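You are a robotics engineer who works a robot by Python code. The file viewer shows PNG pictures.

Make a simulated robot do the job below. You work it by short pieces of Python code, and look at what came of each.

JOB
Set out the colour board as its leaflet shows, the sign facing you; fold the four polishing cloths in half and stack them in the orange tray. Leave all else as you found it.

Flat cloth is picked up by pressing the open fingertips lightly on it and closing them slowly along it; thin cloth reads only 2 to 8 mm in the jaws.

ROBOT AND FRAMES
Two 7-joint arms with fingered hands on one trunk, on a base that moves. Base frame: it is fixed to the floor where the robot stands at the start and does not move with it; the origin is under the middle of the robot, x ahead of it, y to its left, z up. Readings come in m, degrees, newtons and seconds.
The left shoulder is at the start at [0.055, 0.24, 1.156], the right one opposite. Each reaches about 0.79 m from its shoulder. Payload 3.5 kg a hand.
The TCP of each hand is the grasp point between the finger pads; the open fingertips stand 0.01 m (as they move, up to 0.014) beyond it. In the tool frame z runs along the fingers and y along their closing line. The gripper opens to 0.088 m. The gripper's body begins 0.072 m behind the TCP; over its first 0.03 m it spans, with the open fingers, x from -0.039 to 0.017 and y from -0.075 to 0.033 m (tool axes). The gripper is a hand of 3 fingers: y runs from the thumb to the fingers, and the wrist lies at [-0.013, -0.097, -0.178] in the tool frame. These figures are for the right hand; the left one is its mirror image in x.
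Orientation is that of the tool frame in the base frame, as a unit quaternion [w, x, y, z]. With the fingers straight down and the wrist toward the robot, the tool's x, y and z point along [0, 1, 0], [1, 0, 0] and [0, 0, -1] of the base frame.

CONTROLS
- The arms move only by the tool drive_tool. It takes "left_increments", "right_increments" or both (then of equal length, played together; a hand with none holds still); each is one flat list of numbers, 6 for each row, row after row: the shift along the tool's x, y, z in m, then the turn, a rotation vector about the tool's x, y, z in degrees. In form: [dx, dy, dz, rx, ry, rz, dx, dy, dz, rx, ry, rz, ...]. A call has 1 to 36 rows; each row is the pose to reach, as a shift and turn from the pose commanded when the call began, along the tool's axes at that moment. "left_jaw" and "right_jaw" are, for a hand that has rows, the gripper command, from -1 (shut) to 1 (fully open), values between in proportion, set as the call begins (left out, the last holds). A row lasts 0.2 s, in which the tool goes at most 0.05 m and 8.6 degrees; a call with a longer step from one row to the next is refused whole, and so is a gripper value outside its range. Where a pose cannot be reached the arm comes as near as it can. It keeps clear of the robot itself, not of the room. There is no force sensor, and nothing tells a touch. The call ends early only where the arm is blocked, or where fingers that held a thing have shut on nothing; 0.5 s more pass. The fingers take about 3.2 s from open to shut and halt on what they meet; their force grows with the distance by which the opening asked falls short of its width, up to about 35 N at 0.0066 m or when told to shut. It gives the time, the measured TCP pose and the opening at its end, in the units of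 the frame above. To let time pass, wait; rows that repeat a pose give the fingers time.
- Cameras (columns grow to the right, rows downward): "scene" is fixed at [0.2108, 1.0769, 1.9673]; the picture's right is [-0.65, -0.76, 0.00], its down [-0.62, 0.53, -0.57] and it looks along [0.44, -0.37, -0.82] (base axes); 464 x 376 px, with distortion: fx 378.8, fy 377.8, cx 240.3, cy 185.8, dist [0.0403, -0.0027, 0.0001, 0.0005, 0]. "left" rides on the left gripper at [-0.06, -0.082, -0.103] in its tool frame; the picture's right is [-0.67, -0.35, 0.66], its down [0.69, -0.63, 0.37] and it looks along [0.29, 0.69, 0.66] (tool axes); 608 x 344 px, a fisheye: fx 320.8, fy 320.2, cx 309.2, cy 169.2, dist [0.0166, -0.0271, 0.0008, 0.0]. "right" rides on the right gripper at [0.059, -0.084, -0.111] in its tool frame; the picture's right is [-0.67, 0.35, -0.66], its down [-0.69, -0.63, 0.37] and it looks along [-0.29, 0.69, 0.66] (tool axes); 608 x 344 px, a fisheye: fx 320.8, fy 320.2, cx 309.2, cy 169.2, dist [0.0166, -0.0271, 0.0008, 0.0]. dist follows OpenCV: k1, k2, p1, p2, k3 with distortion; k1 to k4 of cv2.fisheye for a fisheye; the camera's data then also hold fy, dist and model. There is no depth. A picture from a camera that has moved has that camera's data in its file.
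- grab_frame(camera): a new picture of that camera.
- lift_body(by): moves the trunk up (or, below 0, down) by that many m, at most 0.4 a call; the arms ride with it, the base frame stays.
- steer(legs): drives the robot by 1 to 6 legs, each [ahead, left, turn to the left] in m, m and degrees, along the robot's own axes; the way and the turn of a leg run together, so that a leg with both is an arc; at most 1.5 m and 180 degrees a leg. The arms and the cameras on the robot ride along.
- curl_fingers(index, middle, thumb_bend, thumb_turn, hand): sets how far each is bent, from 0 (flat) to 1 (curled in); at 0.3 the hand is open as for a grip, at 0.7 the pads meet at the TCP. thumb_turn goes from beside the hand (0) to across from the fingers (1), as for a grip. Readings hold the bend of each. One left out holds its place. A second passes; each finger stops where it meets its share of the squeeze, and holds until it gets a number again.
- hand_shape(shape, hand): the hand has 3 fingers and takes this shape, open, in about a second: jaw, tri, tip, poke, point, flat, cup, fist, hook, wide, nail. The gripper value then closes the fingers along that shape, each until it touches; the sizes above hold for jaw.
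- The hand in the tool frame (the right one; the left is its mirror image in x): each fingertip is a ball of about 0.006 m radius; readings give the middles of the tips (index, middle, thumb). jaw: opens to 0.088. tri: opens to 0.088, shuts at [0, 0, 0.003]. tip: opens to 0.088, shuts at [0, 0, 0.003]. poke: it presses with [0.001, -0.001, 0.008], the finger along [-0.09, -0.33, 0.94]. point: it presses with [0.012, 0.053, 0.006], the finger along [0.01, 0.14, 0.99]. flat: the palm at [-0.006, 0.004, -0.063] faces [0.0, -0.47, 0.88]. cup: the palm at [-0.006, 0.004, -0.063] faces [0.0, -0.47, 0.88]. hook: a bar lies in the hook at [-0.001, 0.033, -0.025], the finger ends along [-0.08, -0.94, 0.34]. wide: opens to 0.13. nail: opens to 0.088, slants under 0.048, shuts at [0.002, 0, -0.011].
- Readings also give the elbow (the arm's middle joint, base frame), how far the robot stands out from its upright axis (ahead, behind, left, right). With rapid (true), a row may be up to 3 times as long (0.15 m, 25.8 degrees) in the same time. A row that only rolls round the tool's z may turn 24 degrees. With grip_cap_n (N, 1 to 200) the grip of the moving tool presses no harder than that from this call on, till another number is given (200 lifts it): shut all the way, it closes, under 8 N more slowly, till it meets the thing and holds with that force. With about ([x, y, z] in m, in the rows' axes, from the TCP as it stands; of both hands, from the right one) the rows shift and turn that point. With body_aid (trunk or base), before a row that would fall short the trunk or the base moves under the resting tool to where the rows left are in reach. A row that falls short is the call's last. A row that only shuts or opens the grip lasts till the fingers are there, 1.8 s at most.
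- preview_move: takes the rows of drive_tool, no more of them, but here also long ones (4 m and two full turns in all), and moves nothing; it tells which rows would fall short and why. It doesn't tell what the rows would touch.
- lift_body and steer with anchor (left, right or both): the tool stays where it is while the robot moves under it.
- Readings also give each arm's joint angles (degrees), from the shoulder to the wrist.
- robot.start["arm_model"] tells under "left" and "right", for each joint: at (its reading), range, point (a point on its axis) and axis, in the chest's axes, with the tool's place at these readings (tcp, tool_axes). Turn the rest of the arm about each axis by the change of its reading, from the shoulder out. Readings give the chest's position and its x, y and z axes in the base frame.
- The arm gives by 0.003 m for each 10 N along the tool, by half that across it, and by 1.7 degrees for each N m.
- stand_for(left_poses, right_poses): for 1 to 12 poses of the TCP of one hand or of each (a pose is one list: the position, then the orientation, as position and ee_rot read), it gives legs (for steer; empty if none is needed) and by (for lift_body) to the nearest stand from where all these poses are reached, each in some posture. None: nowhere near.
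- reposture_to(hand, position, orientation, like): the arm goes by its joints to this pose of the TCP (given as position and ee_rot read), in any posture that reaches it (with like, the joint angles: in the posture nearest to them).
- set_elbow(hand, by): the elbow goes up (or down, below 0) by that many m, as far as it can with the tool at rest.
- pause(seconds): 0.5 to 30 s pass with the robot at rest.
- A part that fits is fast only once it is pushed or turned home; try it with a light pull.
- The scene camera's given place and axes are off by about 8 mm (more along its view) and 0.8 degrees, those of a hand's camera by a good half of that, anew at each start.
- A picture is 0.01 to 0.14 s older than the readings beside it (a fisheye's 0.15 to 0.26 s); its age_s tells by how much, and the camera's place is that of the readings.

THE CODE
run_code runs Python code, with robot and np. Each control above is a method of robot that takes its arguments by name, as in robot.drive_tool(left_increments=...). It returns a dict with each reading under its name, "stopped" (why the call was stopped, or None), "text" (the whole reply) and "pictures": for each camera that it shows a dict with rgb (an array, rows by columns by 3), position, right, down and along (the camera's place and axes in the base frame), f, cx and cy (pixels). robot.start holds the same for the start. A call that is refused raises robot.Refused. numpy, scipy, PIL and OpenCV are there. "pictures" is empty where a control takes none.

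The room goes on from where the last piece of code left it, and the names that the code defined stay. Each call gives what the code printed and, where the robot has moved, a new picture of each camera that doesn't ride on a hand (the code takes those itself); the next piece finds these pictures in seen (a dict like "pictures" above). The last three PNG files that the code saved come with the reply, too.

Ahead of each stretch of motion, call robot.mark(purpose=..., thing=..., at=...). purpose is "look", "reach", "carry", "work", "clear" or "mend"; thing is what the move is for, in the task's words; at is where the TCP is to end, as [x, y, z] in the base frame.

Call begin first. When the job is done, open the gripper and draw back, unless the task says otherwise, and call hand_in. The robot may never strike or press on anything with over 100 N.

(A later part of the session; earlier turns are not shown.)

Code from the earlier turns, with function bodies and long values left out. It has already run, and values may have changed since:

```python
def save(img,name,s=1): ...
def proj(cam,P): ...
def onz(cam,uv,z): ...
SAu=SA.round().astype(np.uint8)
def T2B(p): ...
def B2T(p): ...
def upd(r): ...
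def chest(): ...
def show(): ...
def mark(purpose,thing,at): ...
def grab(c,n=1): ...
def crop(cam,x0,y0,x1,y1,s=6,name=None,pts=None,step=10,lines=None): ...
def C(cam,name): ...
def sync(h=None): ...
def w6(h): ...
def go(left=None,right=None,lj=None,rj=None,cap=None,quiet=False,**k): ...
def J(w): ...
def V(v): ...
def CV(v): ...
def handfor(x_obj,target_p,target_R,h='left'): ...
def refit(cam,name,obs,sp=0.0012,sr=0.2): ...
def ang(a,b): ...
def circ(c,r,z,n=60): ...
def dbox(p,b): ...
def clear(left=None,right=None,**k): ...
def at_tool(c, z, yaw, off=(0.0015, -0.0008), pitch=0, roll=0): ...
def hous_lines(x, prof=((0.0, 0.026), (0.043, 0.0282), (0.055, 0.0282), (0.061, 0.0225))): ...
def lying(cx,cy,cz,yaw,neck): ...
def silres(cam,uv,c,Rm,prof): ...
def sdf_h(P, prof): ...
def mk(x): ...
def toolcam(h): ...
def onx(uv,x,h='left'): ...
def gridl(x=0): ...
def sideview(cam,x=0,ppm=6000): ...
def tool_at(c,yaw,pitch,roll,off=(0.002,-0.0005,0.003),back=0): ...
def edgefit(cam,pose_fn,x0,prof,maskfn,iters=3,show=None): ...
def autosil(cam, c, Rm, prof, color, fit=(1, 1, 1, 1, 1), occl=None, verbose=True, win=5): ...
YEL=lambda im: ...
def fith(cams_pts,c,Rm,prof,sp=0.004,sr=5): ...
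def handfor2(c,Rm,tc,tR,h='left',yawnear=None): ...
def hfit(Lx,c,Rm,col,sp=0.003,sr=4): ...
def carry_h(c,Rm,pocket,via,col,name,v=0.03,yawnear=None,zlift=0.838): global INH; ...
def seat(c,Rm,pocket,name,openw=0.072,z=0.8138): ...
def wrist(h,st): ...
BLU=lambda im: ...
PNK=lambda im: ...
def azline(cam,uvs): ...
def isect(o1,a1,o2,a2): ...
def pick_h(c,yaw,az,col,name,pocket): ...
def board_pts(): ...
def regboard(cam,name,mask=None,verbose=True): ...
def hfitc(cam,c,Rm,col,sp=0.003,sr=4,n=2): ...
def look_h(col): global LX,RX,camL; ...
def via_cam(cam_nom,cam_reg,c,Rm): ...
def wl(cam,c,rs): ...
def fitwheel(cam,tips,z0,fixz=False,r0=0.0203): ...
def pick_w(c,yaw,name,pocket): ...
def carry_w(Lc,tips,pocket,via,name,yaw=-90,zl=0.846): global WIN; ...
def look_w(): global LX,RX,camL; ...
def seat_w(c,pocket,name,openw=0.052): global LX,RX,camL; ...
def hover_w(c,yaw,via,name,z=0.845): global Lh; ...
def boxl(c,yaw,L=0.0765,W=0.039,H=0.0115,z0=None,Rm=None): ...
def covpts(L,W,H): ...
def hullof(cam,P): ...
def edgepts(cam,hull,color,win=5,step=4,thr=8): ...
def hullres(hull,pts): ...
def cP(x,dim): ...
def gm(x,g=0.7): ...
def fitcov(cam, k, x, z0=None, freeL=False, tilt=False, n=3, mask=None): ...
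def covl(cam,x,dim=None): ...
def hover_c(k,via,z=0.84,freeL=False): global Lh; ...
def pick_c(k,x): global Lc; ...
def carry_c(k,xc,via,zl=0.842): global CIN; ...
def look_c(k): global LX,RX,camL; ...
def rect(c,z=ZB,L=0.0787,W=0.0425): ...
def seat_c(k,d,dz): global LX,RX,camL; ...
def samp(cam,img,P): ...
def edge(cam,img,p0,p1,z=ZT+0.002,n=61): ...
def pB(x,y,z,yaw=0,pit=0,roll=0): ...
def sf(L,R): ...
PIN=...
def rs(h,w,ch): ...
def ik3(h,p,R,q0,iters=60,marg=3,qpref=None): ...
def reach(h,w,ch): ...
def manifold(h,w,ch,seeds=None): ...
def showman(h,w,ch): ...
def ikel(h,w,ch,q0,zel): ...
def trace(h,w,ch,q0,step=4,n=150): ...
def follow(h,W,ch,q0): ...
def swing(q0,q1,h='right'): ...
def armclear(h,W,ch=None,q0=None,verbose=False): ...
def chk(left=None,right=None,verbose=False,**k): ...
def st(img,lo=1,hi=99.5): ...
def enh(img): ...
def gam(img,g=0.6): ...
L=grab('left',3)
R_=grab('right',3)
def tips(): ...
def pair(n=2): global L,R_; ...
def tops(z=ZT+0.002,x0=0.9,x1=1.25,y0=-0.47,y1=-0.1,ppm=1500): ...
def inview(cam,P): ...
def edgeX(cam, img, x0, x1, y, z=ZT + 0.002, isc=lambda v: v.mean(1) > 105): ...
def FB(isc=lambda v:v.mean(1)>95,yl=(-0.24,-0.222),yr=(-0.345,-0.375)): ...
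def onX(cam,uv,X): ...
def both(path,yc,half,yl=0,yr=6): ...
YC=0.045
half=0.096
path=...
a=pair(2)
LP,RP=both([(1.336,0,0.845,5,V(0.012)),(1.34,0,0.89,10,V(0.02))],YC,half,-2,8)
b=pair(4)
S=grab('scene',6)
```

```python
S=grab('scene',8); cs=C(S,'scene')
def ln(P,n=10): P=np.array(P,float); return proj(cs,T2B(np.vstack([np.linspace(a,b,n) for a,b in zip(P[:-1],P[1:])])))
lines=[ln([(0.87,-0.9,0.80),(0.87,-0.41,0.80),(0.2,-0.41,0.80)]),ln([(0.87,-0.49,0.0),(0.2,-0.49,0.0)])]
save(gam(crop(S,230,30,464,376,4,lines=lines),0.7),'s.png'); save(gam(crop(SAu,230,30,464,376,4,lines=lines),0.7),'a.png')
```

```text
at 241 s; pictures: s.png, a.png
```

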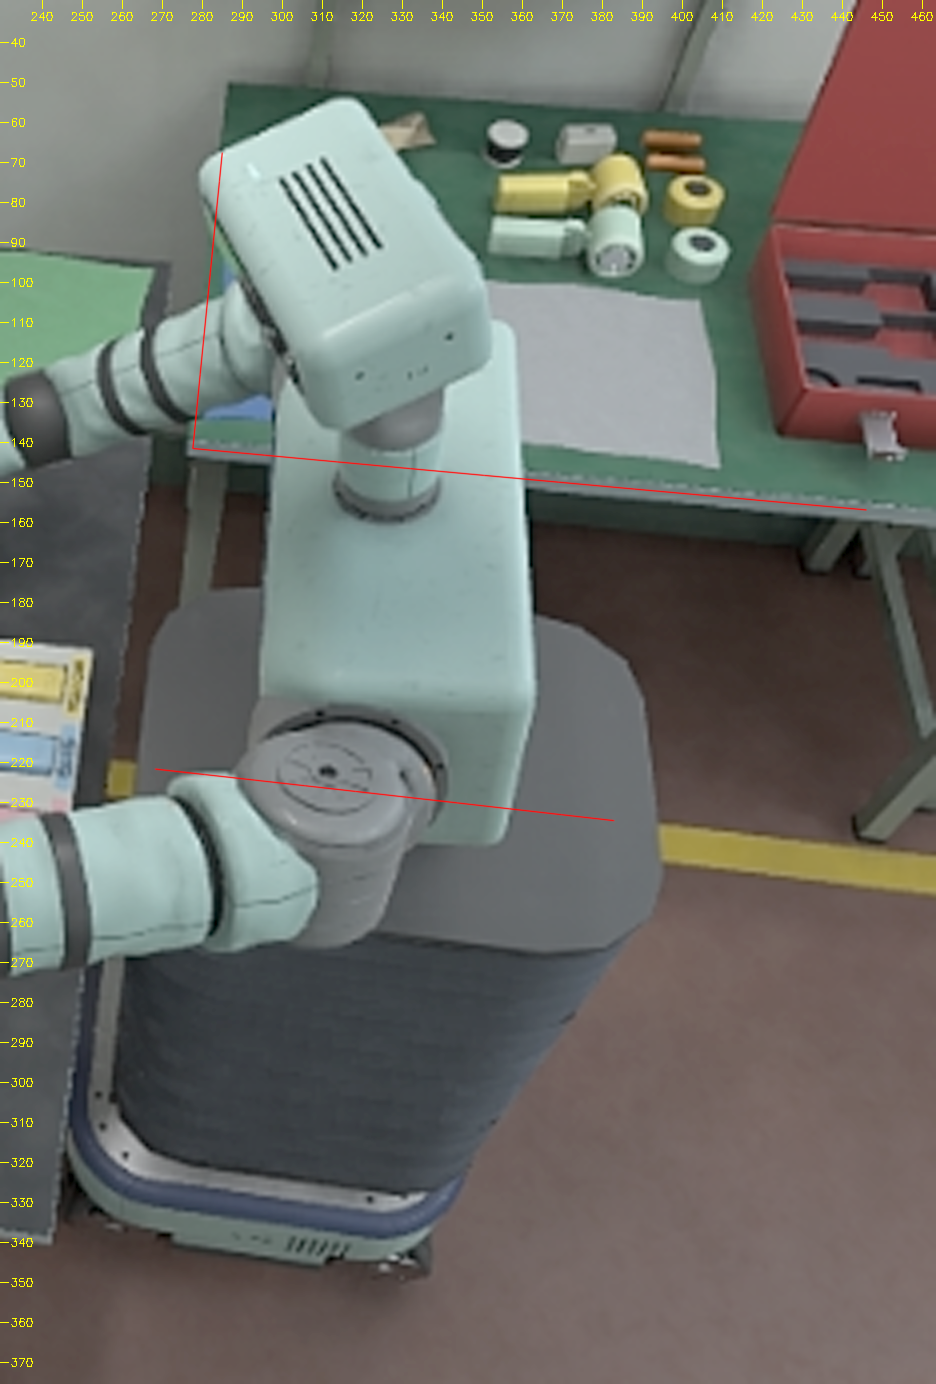

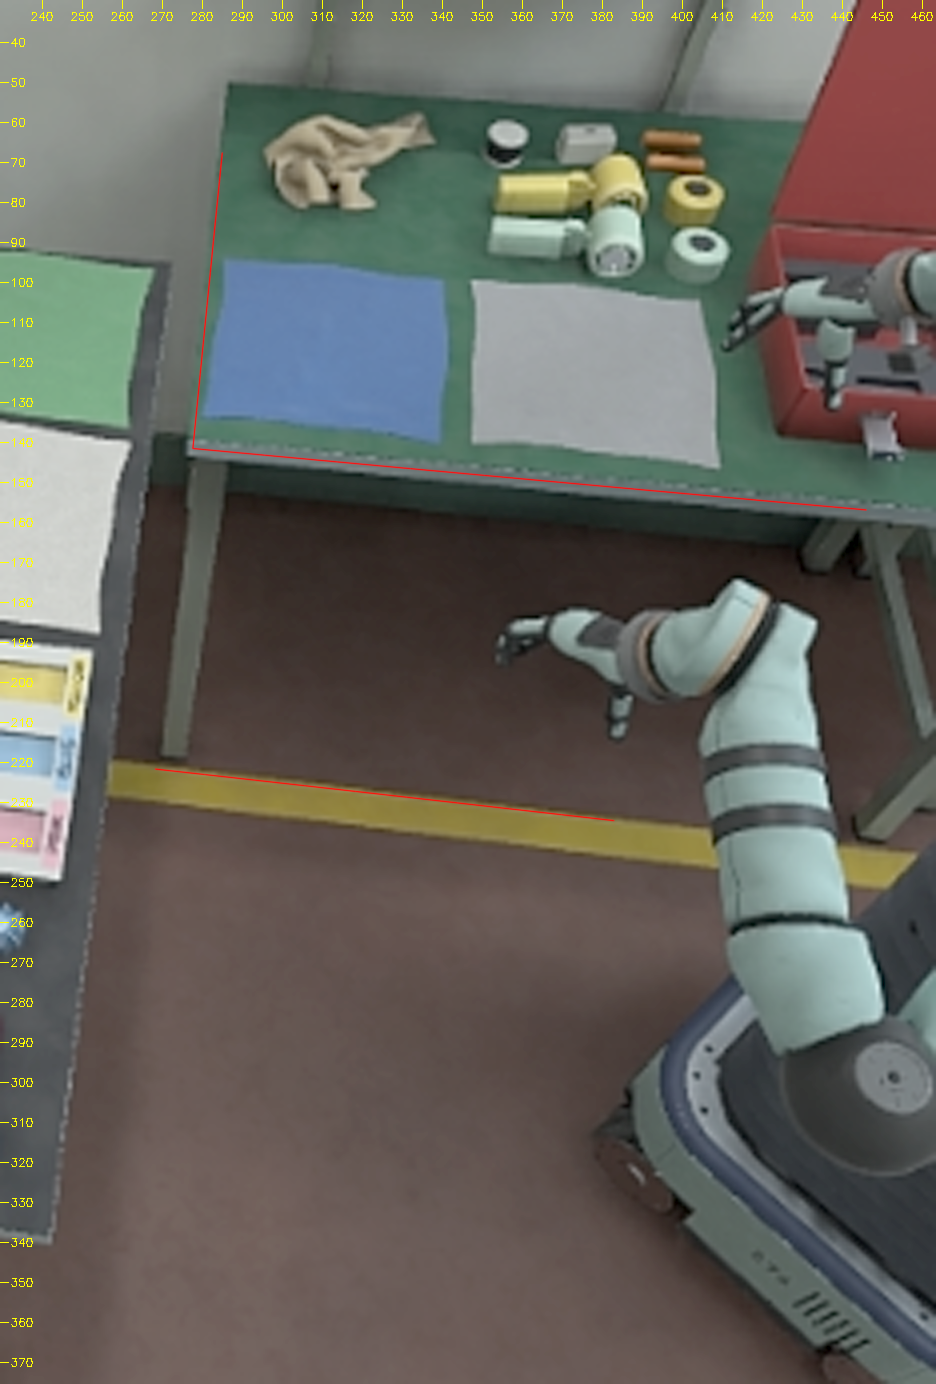

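```python
for z in(0.85,0.9,0.95,1.0):
    o=[B2T(onz(cs,np.array([uv],float),z))[0][:2].round(3) for uv in[(290,177),(365,183.5),(330,263.5),(365,267),(265,215),(391,215),(395,245)]]
    print(z,o)
print('leg foot',B2T(onz(cs,np.array([(270,218.5),(276,219)],float),0)))
print('leg top',B2T(onz(cs,np.array([(279,145),(286.5,145.5)],float),0.775)))
print('bench edge',B2T(onz(cs,np.array([(278,140),(360,147.5),(440,155)],float),0.80)))
print('base',[B2T(onz(cs,np.array([uv],float),z))[0].round(3) for uv,z in[((310,346),0.06),((290,333),0.25),((336,347),0.05),((250,332),0.05)]])
```

```text
0.85 [array([ 0.813, -0.193]), array([ 0.54 , -0.198]), array([0.669, 0.136]), array([0.56 , 0.133]), array([ 0.89 , -0.017]), array([ 0.46 , -0.073]), array([0.459, 0.042])]
0.9 [array([ 0.816, -0.155]), array([ 0.555, -0.159]), array([0.678, 0.16 ]), array([0.574, 0.157]), array([0.889, 0.014]), array([ 0.479, -0.04 ]), array([0.478, 0.07 ])]
0.95 [array([ 0.819, -0.117]), array([ 0.57 , -0.121]), array([0.688, 0.183]), array([0.589, 0.181]), array([0.889, 0.044]), array([ 0.498, -0.007]), array([0.497, 0.098])]
1.0 [array([ 0.822, -0.078]), array([ 0.586, -0.082]), array([0.697, 0.207]), array([0.603, 0.205]), array([0.889, 0.075]), array([0.516, 0.026]), array([0.516, 0.126])]
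leg foot [[ 0.8618 -0.514   0.    ]
 [ 0.8256 -0.5151  0.    ]]
leg top [[ 0.8629 -0.4145  0.775 ]
 [ 0.8314 -0.4156  0.775 ]]
bench edge [[ 0.8695 -0.4193  0.8   ]
 [ 0.5339 -0.4194  0.8   ]
 [ 0.2219 -0.4177  0.8   ]]
base [array([0.617, 0.197, 0.06 ]), array([0.731, 0.202, 0.25 ]), array([0.493, 0.182, 0.05 ]), array([0.906, 0.169, 0.05 ])]
at 241 s; pictures: none, as the robot has not moved
```

```python
mark('reach','red polishing cloth',(1.342,-0.195,0.81))
r_=upd(robot.steer(legs=[[0.0,-0.19,0.0]])); print(r_['stopped']); sync(); show()
```

```text
None
t 243.1 base T [ 0.7083 -0.1899] -0.2 chest [ 0.7183 -0.1901  1.1603] pitch 7.5 [-0.237, 0.218] [0.69, 0.26, 0.42, 0.34]
left [ 1.3387 -0.047   0.8907] ypr [-2.  10.1  0.1] w 0.049 elbow [1.0556 0.1551 1.21  ] [99.0, 47.4, -111.1, 90.2, 52.7, -50.1, 111.6]
right [ 1.3395 -0.2389  0.8909] ypr [8.  9.8 0. ] w 0.0487 elbow [ 1.0072 -0.4554  0.977 ] [54.6, 16.3, -32.2, 81.3, 36.8, -85.1, 62.5]
at 243 s; pictures: scene
```

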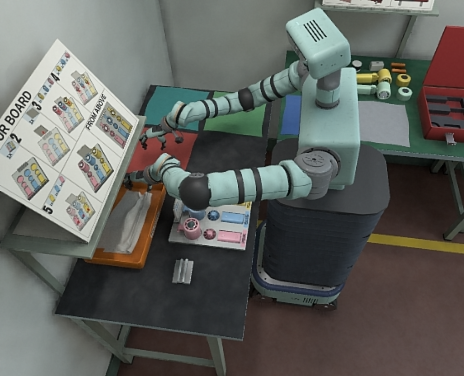

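```python
r_=upd(robot.lift_body(by=-0.1,anchor='both')); print(r_['stopped']); sync(); show()
ch=chest()
o=[]
for nm,(l,r) in PIN.items():
    o.append(nm+' '+rs('left',(l[0],l[1]-0.008,0.808,-12,0,0),ch)+' '+rs('right',(r[0],r[1]+0.008,0.808,3,0,0),ch))
o.append('tray '+' '.join(rs(h,w,ch) for h,w in[('left',(1.437,0.141,0.92,-2,35,0)),('left',(1.345,0.141,0.82,-2,5,0)),('right',(1.437,-0.051,0.92,8,35,0)),('right',(1.345,-0.051,0.82,8,5,0))]))
print(' | '.join(o))
```

```text
None
t 245.3 base T [ 0.7083 -0.1898] -0.2 chest [ 0.7589 -0.1898  1.0535] pitch 15.3 [-0.137, 0.318] [0.69, 0.26, 0.46, 0.31]
left [ 1.3379 -0.0467  0.8921] ypr [-2.  10.1  0.1] w 0.049 elbow [1.0615 0.1887 1.17  ] [120.4, 61.2, -109.2, 106.9, 68.1, -60.3, 107.5]
right [ 1.3391 -0.2383  0.8925] ypr [8.  9.9 0.1] w 0.0487 elbow [ 1.0616 -0.4395  0.879 ] [65.5, 15.5, -20.8, 97.9, 50.1, -115.5, 70.6]
white ok136 - 62m | red ok 80 ok 97 | green ok 74 ok130 | teal - 40m -  9m | tray ok 88 ok 94 ok 49 ok 55
at 245 s; pictures: scene
```

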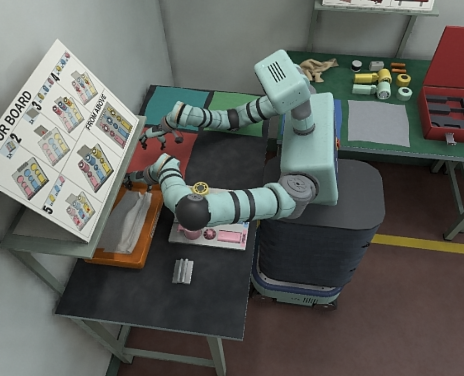

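```python
r_=upd(robot.set_elbow(hand='right',by=0.15)); print(r_['stopped']); sync(); show()
l=(1.342,-0.197); r=(1.3365,-0.392)
LP=[(1.342,-0.17,0.885,-5,2,0),l+(0.85,-5,0.3,0),l+(0.822,)]
RP=[(1.338,-0.365,0.885,4,2,0),r+(0.85,2,0.3,0),r+(0.822,)]
path=[(1.38,-0.08,0.968,33),(1.405,0,0.96,35),(1.437,0,0.915,35,V(0.02)),(1.346,0,0.83,4,V(0.01))]
L3,R3=both(path,YC,half,-2,8)
r_=chk(left=LP+[l+(0.808,),(1.335,-0.197,0.87,-4,8,0),(1.33,-0.19,0.965,-3,28,0)]+L3,right=RP+[r+(0.808,),(1.335,-0.392,0.87,3,8,0),(1.33,-0.385,0.965,5,28,0)]+R3)
```

```text
None
t 246.6 base T [ 0.7083 -0.1898] -0.2 chest [ 0.7596 -0.1899  1.0525] pitch 15.4 [-0.137, 0.318] [0.69, 0.26, 0.46, 0.4]
left [ 1.3382 -0.0468  0.891 ] ypr [-2.  10.1  0.1] w 0.049 elbow [1.0615 0.1887 1.169 ] [120.5, 61.3, -109.2, 107.0, 68.2, -60.4, 107.4]
right [ 1.3395 -0.2385  0.8917] ypr [ 7.9 10.   0.1] w 0.049 elbow [ 1.0981 -0.5323  1.031 ] [90.6, 44.7, -64.0, 99.2, 68.5, -89.6, 95.0]
left {'sign': (0.052, 'cam', 34), 'hous': (0.063, 'cam', 34), 'shelf': (0.041, 'fore', 2), 'table': (0.079, 'knuckle', 34)} maxerr 0.0002 elbow zmin 1.13
right {'sign': (0.029, 'cam', 34), 'hous': (0.059, 'cam', 34), 'shelf': (0.052, 'fore', 17), 'table': (0.079, 'knuckle', 34)} maxerr 0.0002 elbow zmin 0.996
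35 rows: every row is in reach
left
at 247 s; pictures: scene
```

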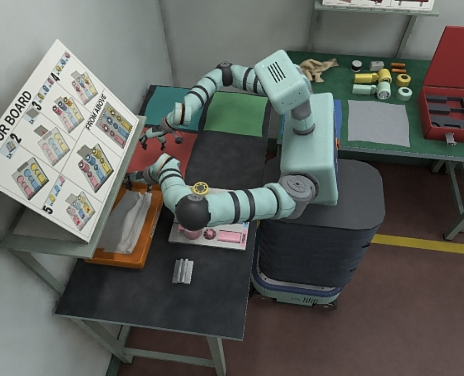

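```python
mark('reach','red polishing cloth',l+(0.808,))
go(left=LP,right=RP,lj=1,rj=1,cap=12,v=0.025,hold=1); tips()
save(pair(3),'a.png'); S=grab('scene',4); tops(x0=1.17,x1=1.52)
isred=lambda v:(v[:,0]-v[:,1])>30
_=FB(isc=isred)
```

```text
left at [ 1.3429 -0.1969  0.8213] [-4.9  0.7  0.2] err mm [ 0.9  0.1 -0.7] w 0.0815 q [ 116.   32. -107.   83.   83.  -61.  103.] elb [1.12 0.05 1.12] t 249.5
right at [ 1.3365 -0.3917  0.8211] [ 2.2  0.2 -0.1] err mm [ 0.   0.3 -0.9] w 0.0865 q [ 78.  62. -62. 100.  73. -78.  81.] elb [ 1.04 -0.62  1.02] t 249.5
  tips [[-0.0049, 0.0478, 0.003], [0.0095, 0.0505, 0.0032], [0.0003, -0.0502, 0.0014]] [[0.0048, 0.0498, 0.0017], [-0.0104, 0.0498, 0.0034], [-0.0005, -0.05, 0.0014]]
left front nan thumb 1.2929 F nan | fingers 1.3920 back 1.4674 B 75 | span nan
right front nan thumb 1.2866 F nan | fingers 1.3864 back 1.4600 B 74 | span nan
at 250 s; pictures: scene, a.png, t.png
```

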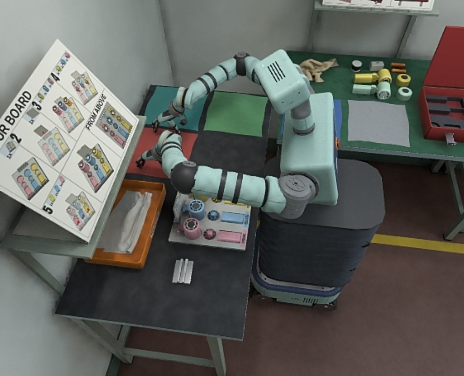

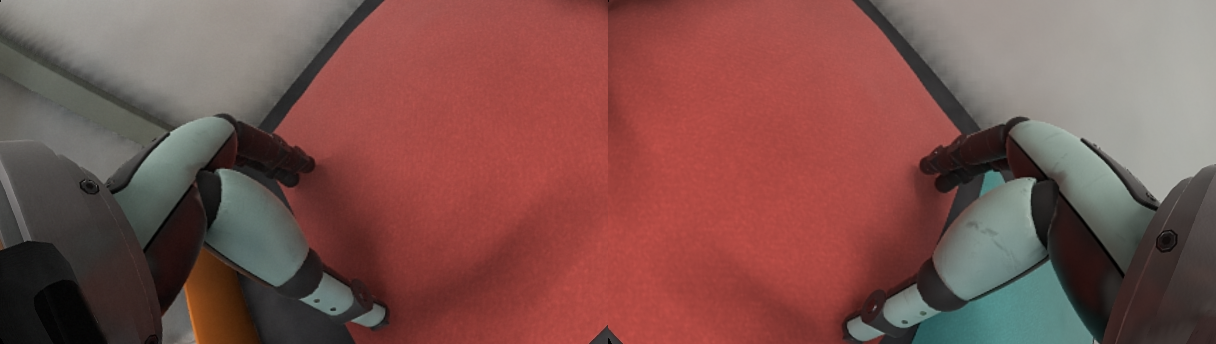

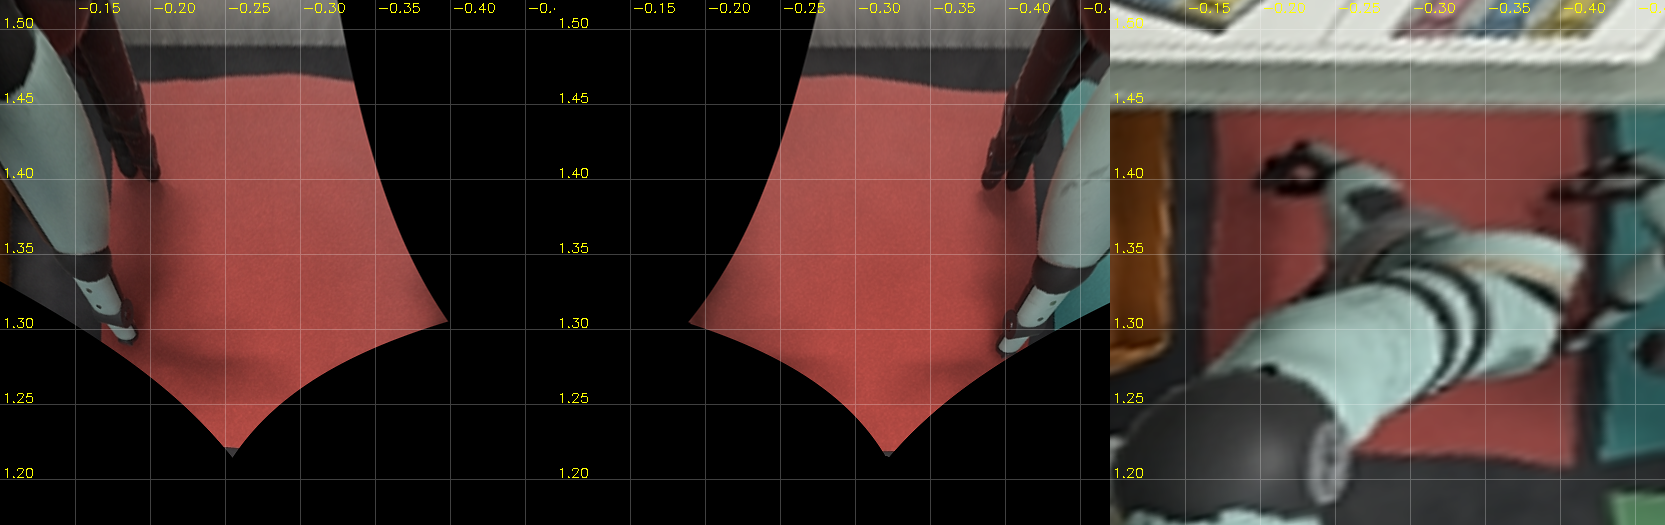

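```python
l=(1.3455,-0.197); r=(1.338,-0.392)
go(left=[l+(0.815,-5,0.3,0),l+(0.8078,V(0.003))],right=[r+(0.815,2,0.5,0),r+(0.8078,V(0.003))],v=0.005,smooth=False); tips()
mark('work','red polishing cloth',l+(0.808,))
go(left=[l+(0.8078,)],right=[r+(0.8078,)],lj=J(0.055),rj=J(0.055),hold=5); tips()
save(pair(3),'a.png'); _=FB(isc=isred,yl=(-0.25,-0.215),yr=(-0.33,-0.375)); S=grab('scene',4); tops(x0=1.17,x1=1.52)
```

```text
left at [ 1.3451 -0.1968  0.8099] [-4.9  0.5  0.3] err mm [-0.4  0.2  2.1] w 0.0815 q [ 115.   31. -107.   81.   82.  -60.  102.] elb [1.12 0.05 1.11] t 253.1
right at [ 1.3376 -0.3915  0.8094] [ 2.1  0.6 -0.2] err mm [-0.4  0.5  1.6] w 0.0862 q [ 77.  61. -62.  99.  71. -77.  81.] elb [ 1.04 -0.62  1.01] t 253.1
  tips [[-0.0049, 0.0478, 0.003], [0.0095, 0.0512, 0.0037], [0.0003, -0.0502, 0.0014]] [[0.0048, 0.0498, 0.0017], [-0.0104, 0.0498, 0.0034], [-0.0002, -0.0509, 0.0009]]
left at [ 1.3465 -0.1968  0.8108] [-4.9  0.5  0.1] err mm [1.  0.2 3. ] w 0.0378 q [ 115.   31. -107.   81.   82.  -60.  102.] elb [1.12 0.05 1.12] t 255.6
right at [ 1.3387 -0.3909  0.8104] [ 2.2  0.6 -0.1] err mm [0.7 1.1 2.6] w 0.0397 q [ 77.  61. -62.  98.  71. -77.  81.] elb [ 1.04 -0.62  1.01] t 255.6
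  tips [[-0.0047, 0.0243, 0.0041], [0.0092, 0.0308, 0.0032], [0.0002, -0.021, 0.0018]] [[0.0053, 0.0214, 0.003], [-0.0096, 0.0315, 0.0029], [0.0002, -0.0235, 0.0021]]
left front 1.2340 thumb 1.3256 F 92 | fingers 1.3741 back 1.4550 B 81 | span 221
right front 1.2337 thumb 1.3153 F 82 | fingers 1.3653 back 1.4437 B 78 | span 210
at 256 s; pictures: scene, a.png, t.png
```

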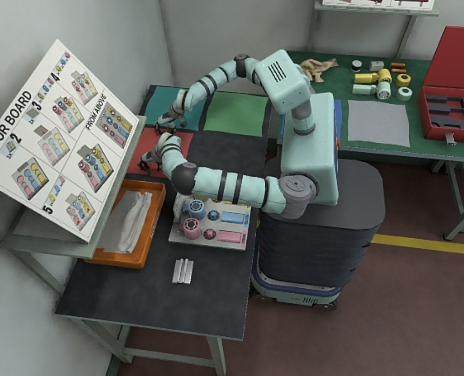

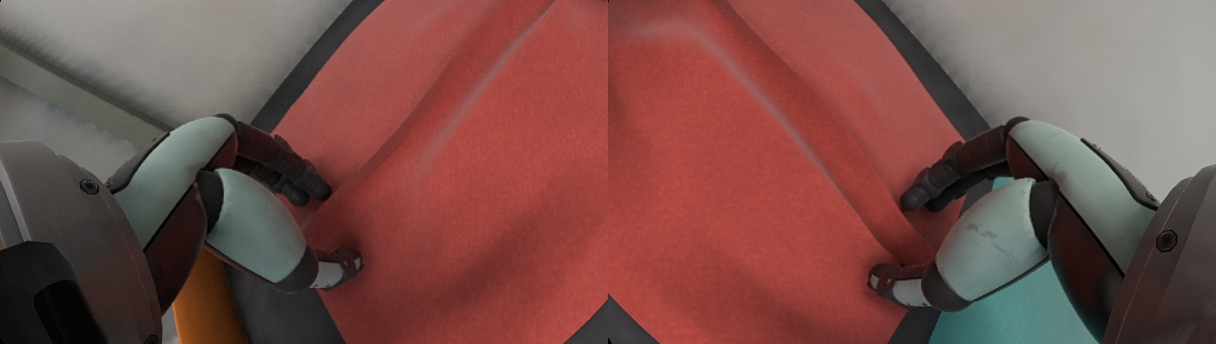

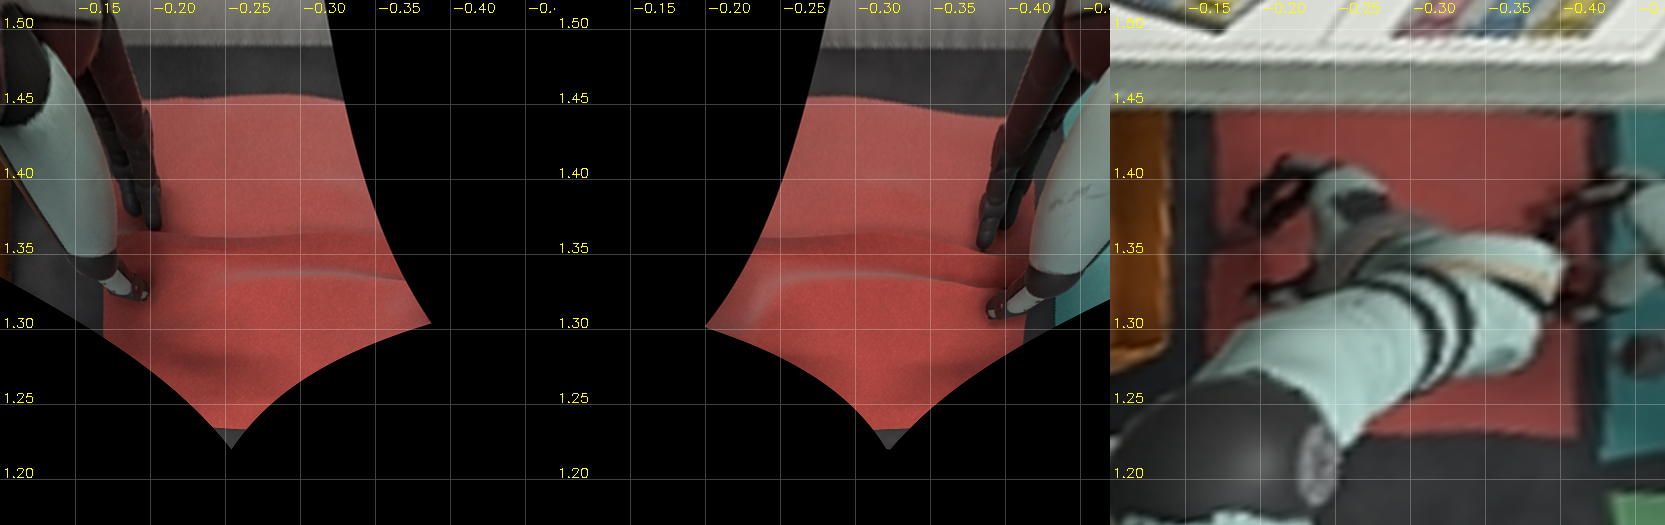

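```python
go(left=[(l[0]-0.005,l[1],0.808)],right=[(r[0]-0.005,r[1],0.808)],lj=-1,rj=-1,cap=10,v=0.001,smooth=False,hold=4); tips()
pair(3); _=FB(isc=isred,yl=(-0.24,-0.215),yr=(-0.345,-0.375)); S=grab('scene',4); tops(x0=1.17,x1=1.52)
save(gam(np.hstack([crop(L,280,160,420,300,5),crop(R_,210,160,350,300,5)]),0.7),'h.png')
```

```text
STOPPED: stopped in row 4 (left hand): the held thing left the tool; the commanded pose is now the measured one
time: 257.6
left_position: [1.1343, 0.7469, 0.8116]
left_ee_rot: [0.002, 0.447, 0.895, 0.005]
left_gripper_width: 0.0139
left_shape: jaw
left_bend: [0.64, 0.49, 0.73, 1.0]
left_fingertips: [[-0.0047, 0.0118, 0.0024], [0.0092, 0.0296, 0.0037], [0.0006, -0.0064, 0.0027]]
left_joint angles: [115.1, 31.6, -106.8, 82.0, 81.4, -60.6, 103.4]
left_elbow: [0.8, 0.781, 1.116]
right_position: [1.2579, 0.5963, 0.8098]
right_ee_rot: [0.003, 0.392, 0.92, 0.004]
right_gripper_width: 0.0167
right_shape: jaw
right_bend: [0.7, 0.62, 0.64, 1.0]
right_fingertips: [[0.005, 0.0066, 0.0018], [-0.009, 0.0156, 0.0022], [0.0006, -0.0058, 0.0005]]
right_joint angles: [77.0, 61.1, -62.3, 99.5, 71.2, -77.0, 81.4]
right_elbow: [1.192, 0.23, 1.009]
left joints allow a turn about the tool's z of: [100.0, -70.0]
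right joints allow a turn about the tool's z of: [70.0, -120.0]
trunk travel left (down, up): [-0.137, 0.317]
robot x, y, heading: [0.6551, 0.3295, 41.5]
stands out: [0.7, 0.26, 0.31, 0.5]
chest position: [0.6941, 0.3624, 1.0524]
chest axes: [[0.7222, 0.6385, -0.266], [-0.6622, 0.7493, 0.0008], [0.1998, 0.1756, 0.964]]
stopped in row 4 (left hand): the held thing left the tool; the commanded pose is now the measured one
left at [ 1.3438 -0.1969  0.8116] [-4.8  0.6  0.1] err mm [3.3 0.1 3.6] w 0.0139 q [ 115.   32. -107.   82.   81.  -61.  103.] elb [1.12 0.05 1.12] t 257.6
right at [ 1.3359 -0.3916  0.8098] [ 2.1  0.6 -0.1] err mm [2.9 0.4 1.8] w 0.0167 q [ 77.  61. -62. 100.  71. -77.  81.] elb [ 1.04 -0.62  1.01] t 257.6
  tips [[-0.0047, 0.0118, 0.0024], [0.0092, 0.0296, 0.0037], [0.0006, -0.0064, 0.0027]] [[0.005, 0.0066, 0.0018], [-0.009, 0.0156, 0.0022], [0.0006, -0.0058, 0.0005]]
left front nan thumb 1.3375 F nan | fingers 1.3646 back 1.4518 B 87 | span nan
right front nan thumb 1.3301 F nan | fingers 1.3471 back 1.4369 B 90 | span nan
at 258 s; pictures: scene, t.png, h.png
```

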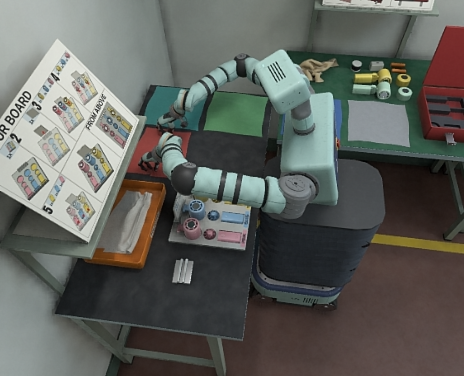

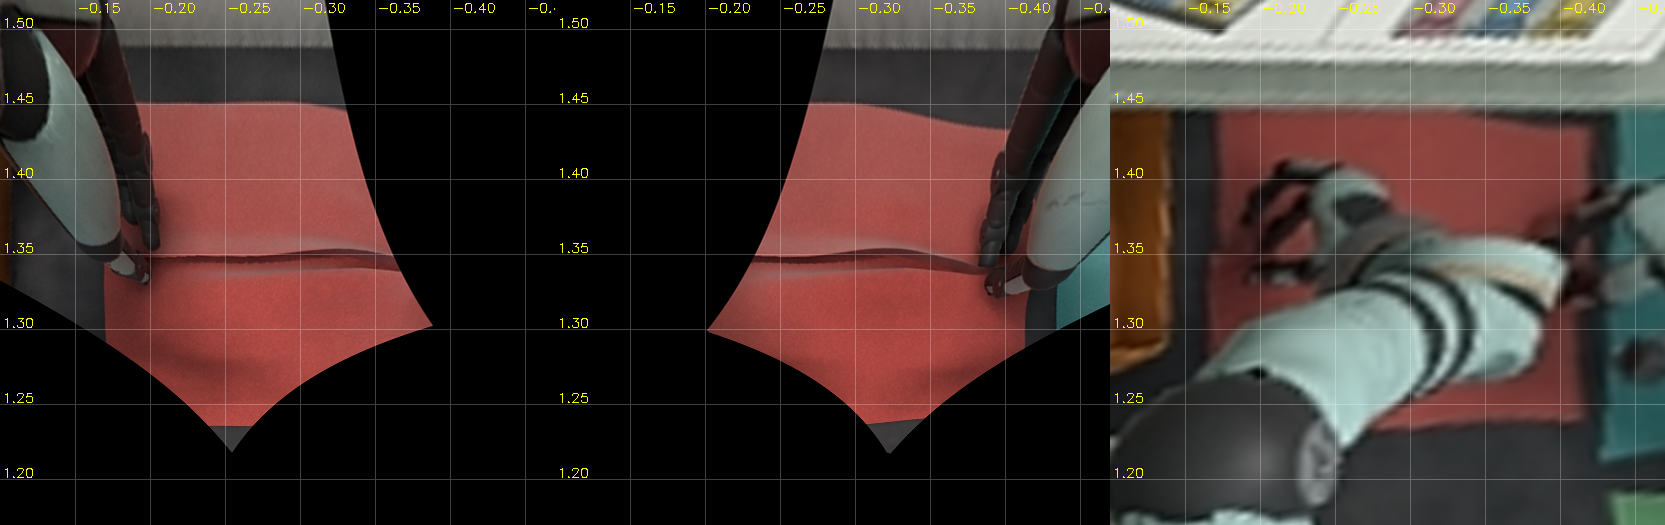

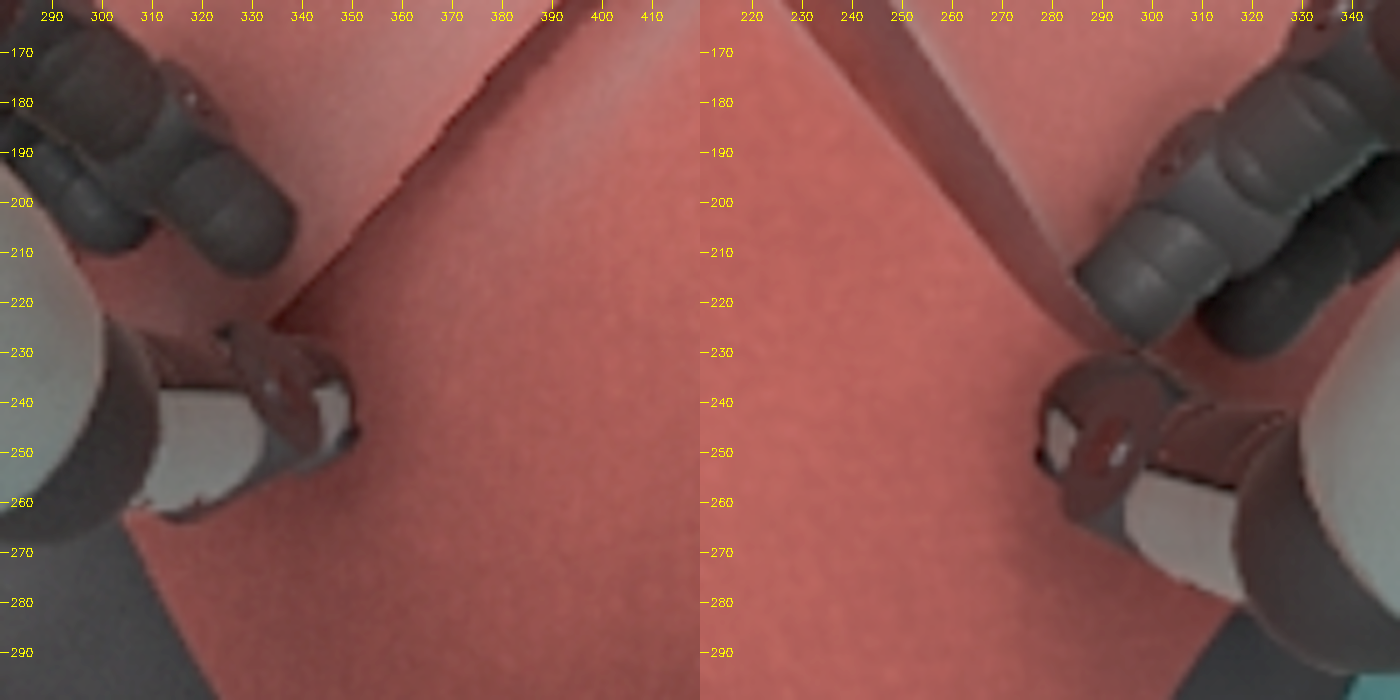

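```python
sync(); pair(4)
save(gam(np.hstack([crop(L,280,160,420,300,5),crop(R_,210,160,350,300,5)]),0.7),'h.png'); save(gam(np.hstack([L['rgb'],R_['rgb']]),0.8),'a.png')
r_=robot.preview_move(left_increments=[0.]*6); print(r_['text'][:800])
```

```text
every row is in reach
left fingertips at the last pose, as now bent (base frame): [[1.148, 0.75, 0.807], [1.145, 0.767, 0.809], [1.137, 0.75, 0.809]]
at 259 s; pictures: scene, h.png, a.png
```

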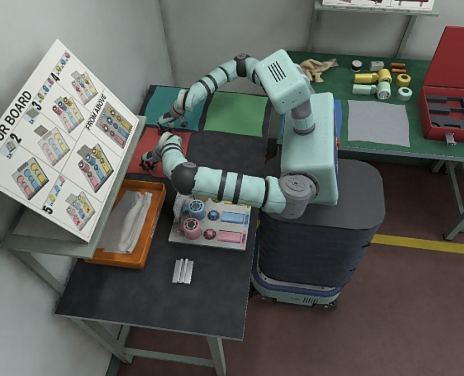

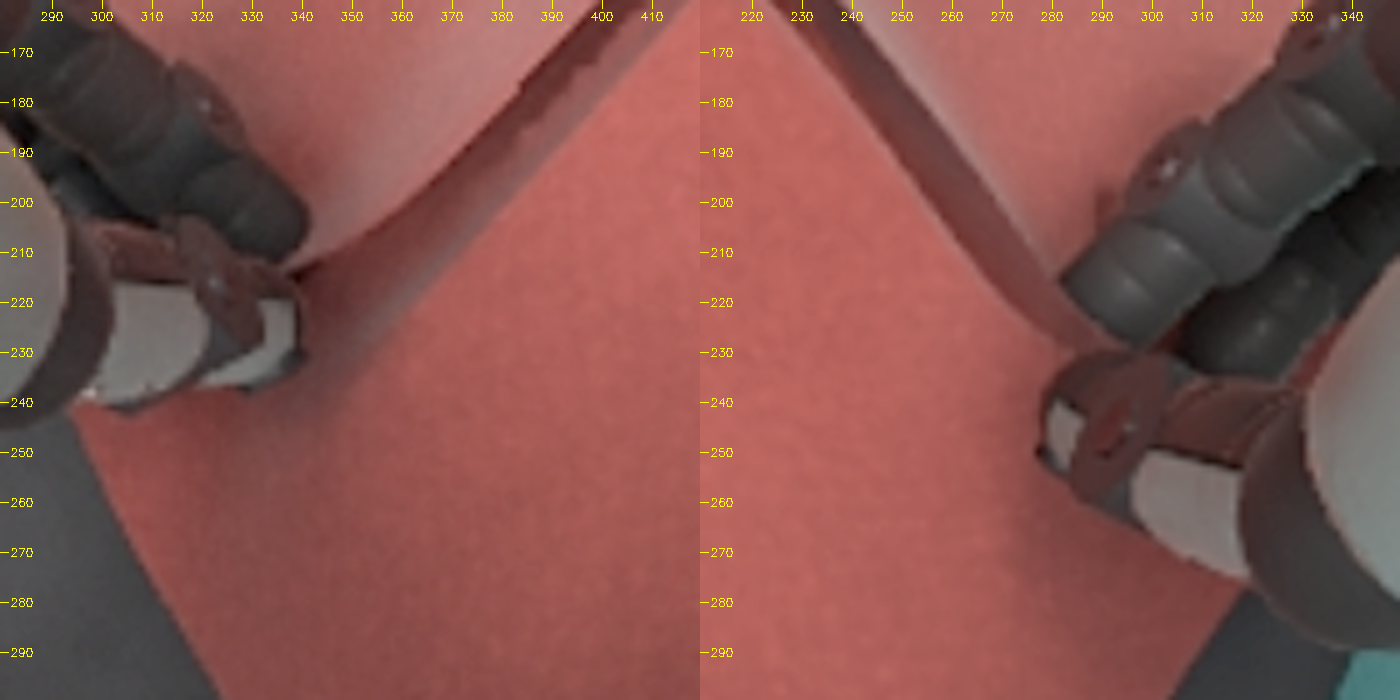

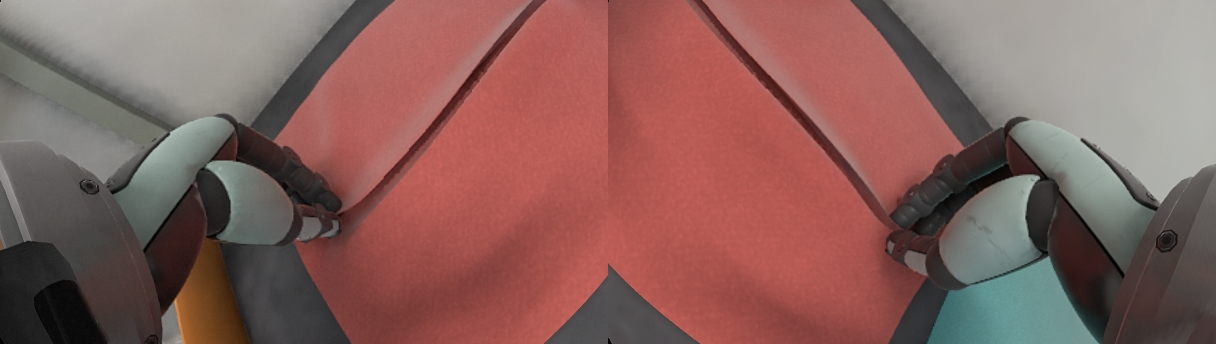

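```python
wl,wr=w6('left'),w6('right')
go(left=[(wl[0],wl[1],0.818,V(0.003)),(wl[0],wl[1],0.83,V(0.006))],right=[(wr[0],wr[1],0.818,V(0.003)),(wr[0],wr[1],0.83,V(0.006))],hold=1,lj=-1,rj=-1); tips()
pair(4); S=grab('scene',4); tops(x0=1.17,x1=1.52)
save(gam(np.hstack([crop(L,280,160,420,300,5),crop(R_,210,160,350,300,5)]),0.7),'h.png'); save(gam(np.hstack([L['rgb'],R_['rgb']]),0.8),'a.png')
```

```text
left at [ 1.3447 -0.1966  0.8291] [-4.8  0.6  0.1] err mm [ 1.   0.3 -0.9] w 0.0031 q [ 117.   33. -106.   83.   84.  -62.  102.] elb [1.11 0.05 1.13] t 260.6
right at [ 1.3366 -0.3913  0.8298] [ 2.1  0.6 -0.1] err mm [ 0.8  0.3 -0.2] w 0.0081 q [ 79.  62. -62. 100.  74. -79.  81.] elb [ 1.04 -0.62  1.02] t 260.6
  tips [[-0.0061, 0.004, 0.0025], [0.0093, 0.0184, 0.0021], [0.0017, 0.0074, -0.001]] [[0.0051, 0.0061, 0.003], [-0.0093, 0.01, 0.0013], [0.0002, -0.0054, 0.0003]]
at 261 s; pictures: scene, t.png, h.png, a.png
```

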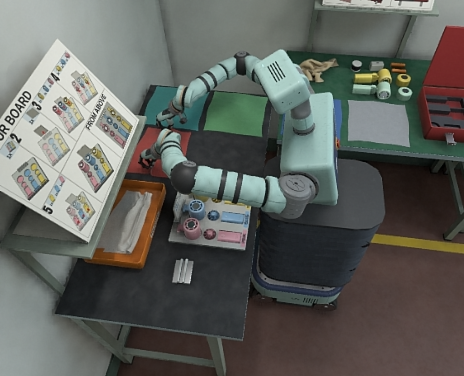

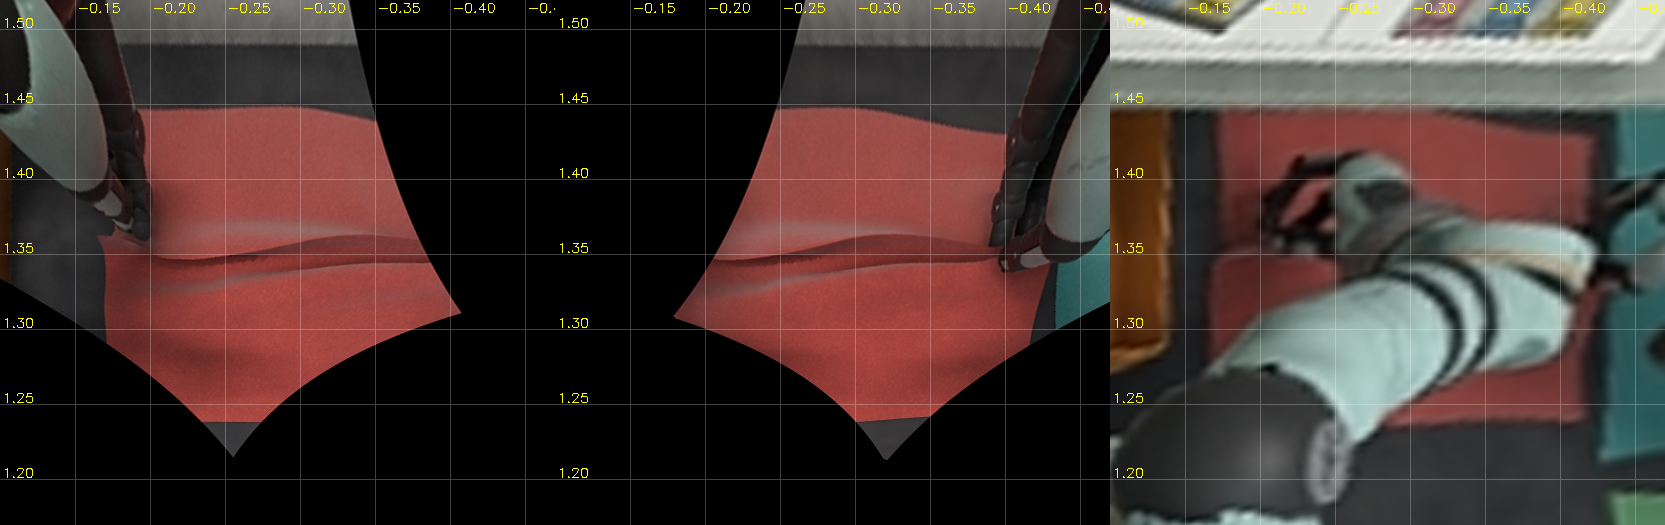

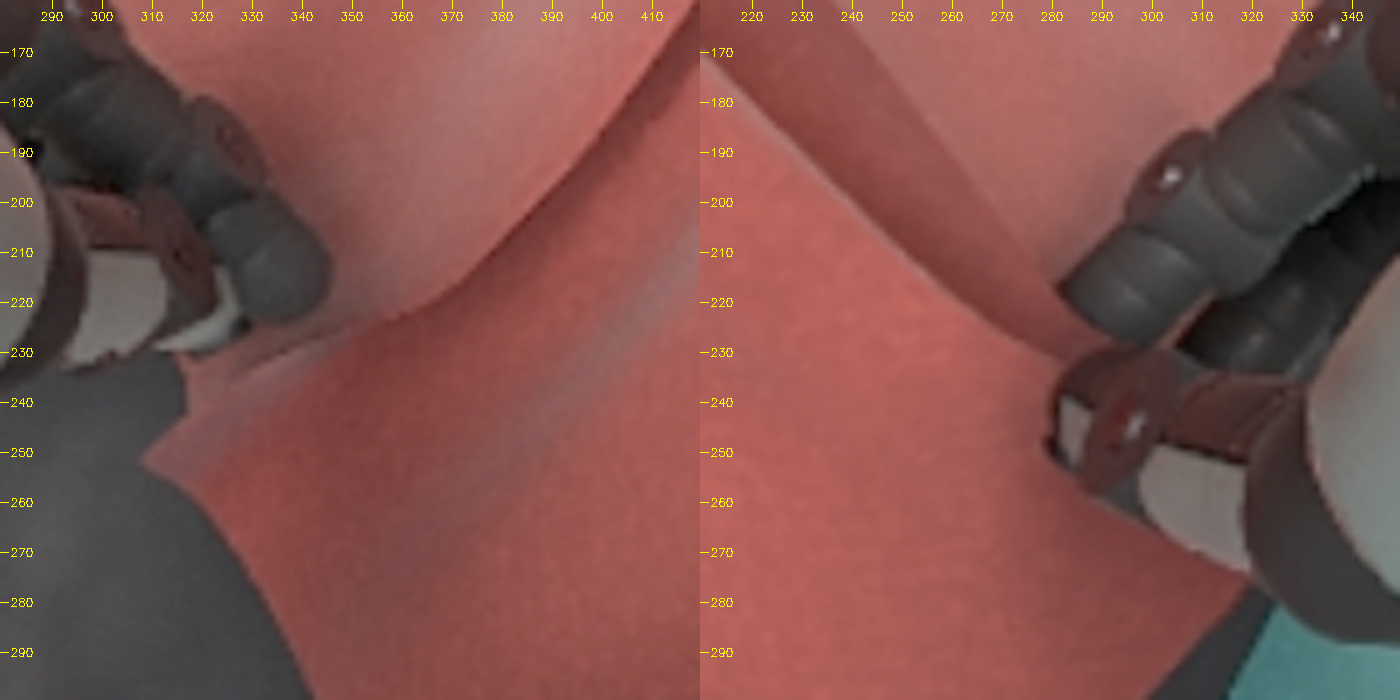

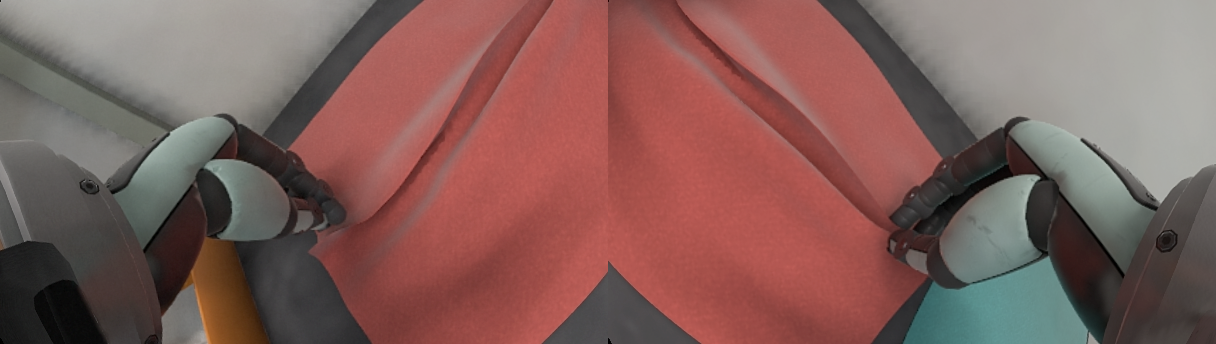

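```python
mark('mend','red polishing cloth',(1.353,-0.199,0.808))
go(left=[(1.339,-0.199,0.826,-5,1.5,0,V(0.0008))],lj=J(0.061),smooth=False); tips()
go(left=[(1.339,-0.199,0.815,V(0.006)),(1.339,-0.199,0.8083,V(0.003))],smooth=False); tips()
go(left=[(1.353,-0.199,0.8083)],lj=-1,cap=12,v=0.0016,smooth=False,hold=3); tips()
pair(4); _=FB(isc=isred,yl=(-0.245,-0.215),yr=(-0.335,-0.375)); S=grab('scene',4); tops(x0=1.17,x1=1.52)
save(gam(np.hstack([crop(L,280,160,420,300,5),crop(R_,210,160,350,300,5)]),0.7),'h.png')
```

```text
left at [ 1.3395 -0.1993  0.8253] [-4.8  1.6 -0.1] err mm [ 0.5 -0.3 -0.7] w 0.0605 q [ 116.   33. -106.   84.   81.  -62.  105.] elb [1.11 0.05 1.13] t 262.8
  tips [[-0.0052, 0.0364, 0.0028], [0.0087, 0.0371, 0.004], [-0.0003, -0.0364, 0.0021]] [[0.0051, 0.0061, 0.003], [-0.0093, 0.01, 0.0013], [0.0002, -0.0054, 0.0003]]
left at [ 1.34   -0.1995  0.8108] [-4.8  1.4 -0.1] err mm [ 1.  -0.5  2.5] w 0.0605 q [ 115.   32. -106.   83.   80.  -61.  106.] elb [1.12 0.05 1.12] t 264.0
  tips [[-0.0052, 0.0364, 0.0028], [0.0087, 0.0371, 0.004], [0.0001, -0.0387, 0.0022]] [[0.0051, 0.0061, 0.003], [-0.0093, 0.01, 0.0013], [0.0002, -0.0054, 0.0003]]
left at [ 1.355  -0.1995  0.8112] [-4.7  1.9 -0.2] err mm [ 2.  -0.5  2.9] w 0.0276 q [ 114.   31. -106.   79.   80.  -60.  102.] elb [1.12 0.05 1.11] t 266.9
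  tips [[-0.0049, 0.0114, 0.0038], [0.0082, 0.0079, 0.0029], [0.0002, -0.0368, 0.0024]] [[0.0051, 0.0061, 0.003], [-0.0093, 0.01, 0.0013], [0.0002, -0.0054, 0.0003]]
left front 1.2475 thumb 1.3184 F 71 | fingers 1.3648 back 1.4445 B 80 | span 197
right front 1.2444 thumb 1.3310 F 87 | fingers 1.3446 back 1.4334 B 89 | span 189
at 267 s; pictures: scene, t.png, h.png
```

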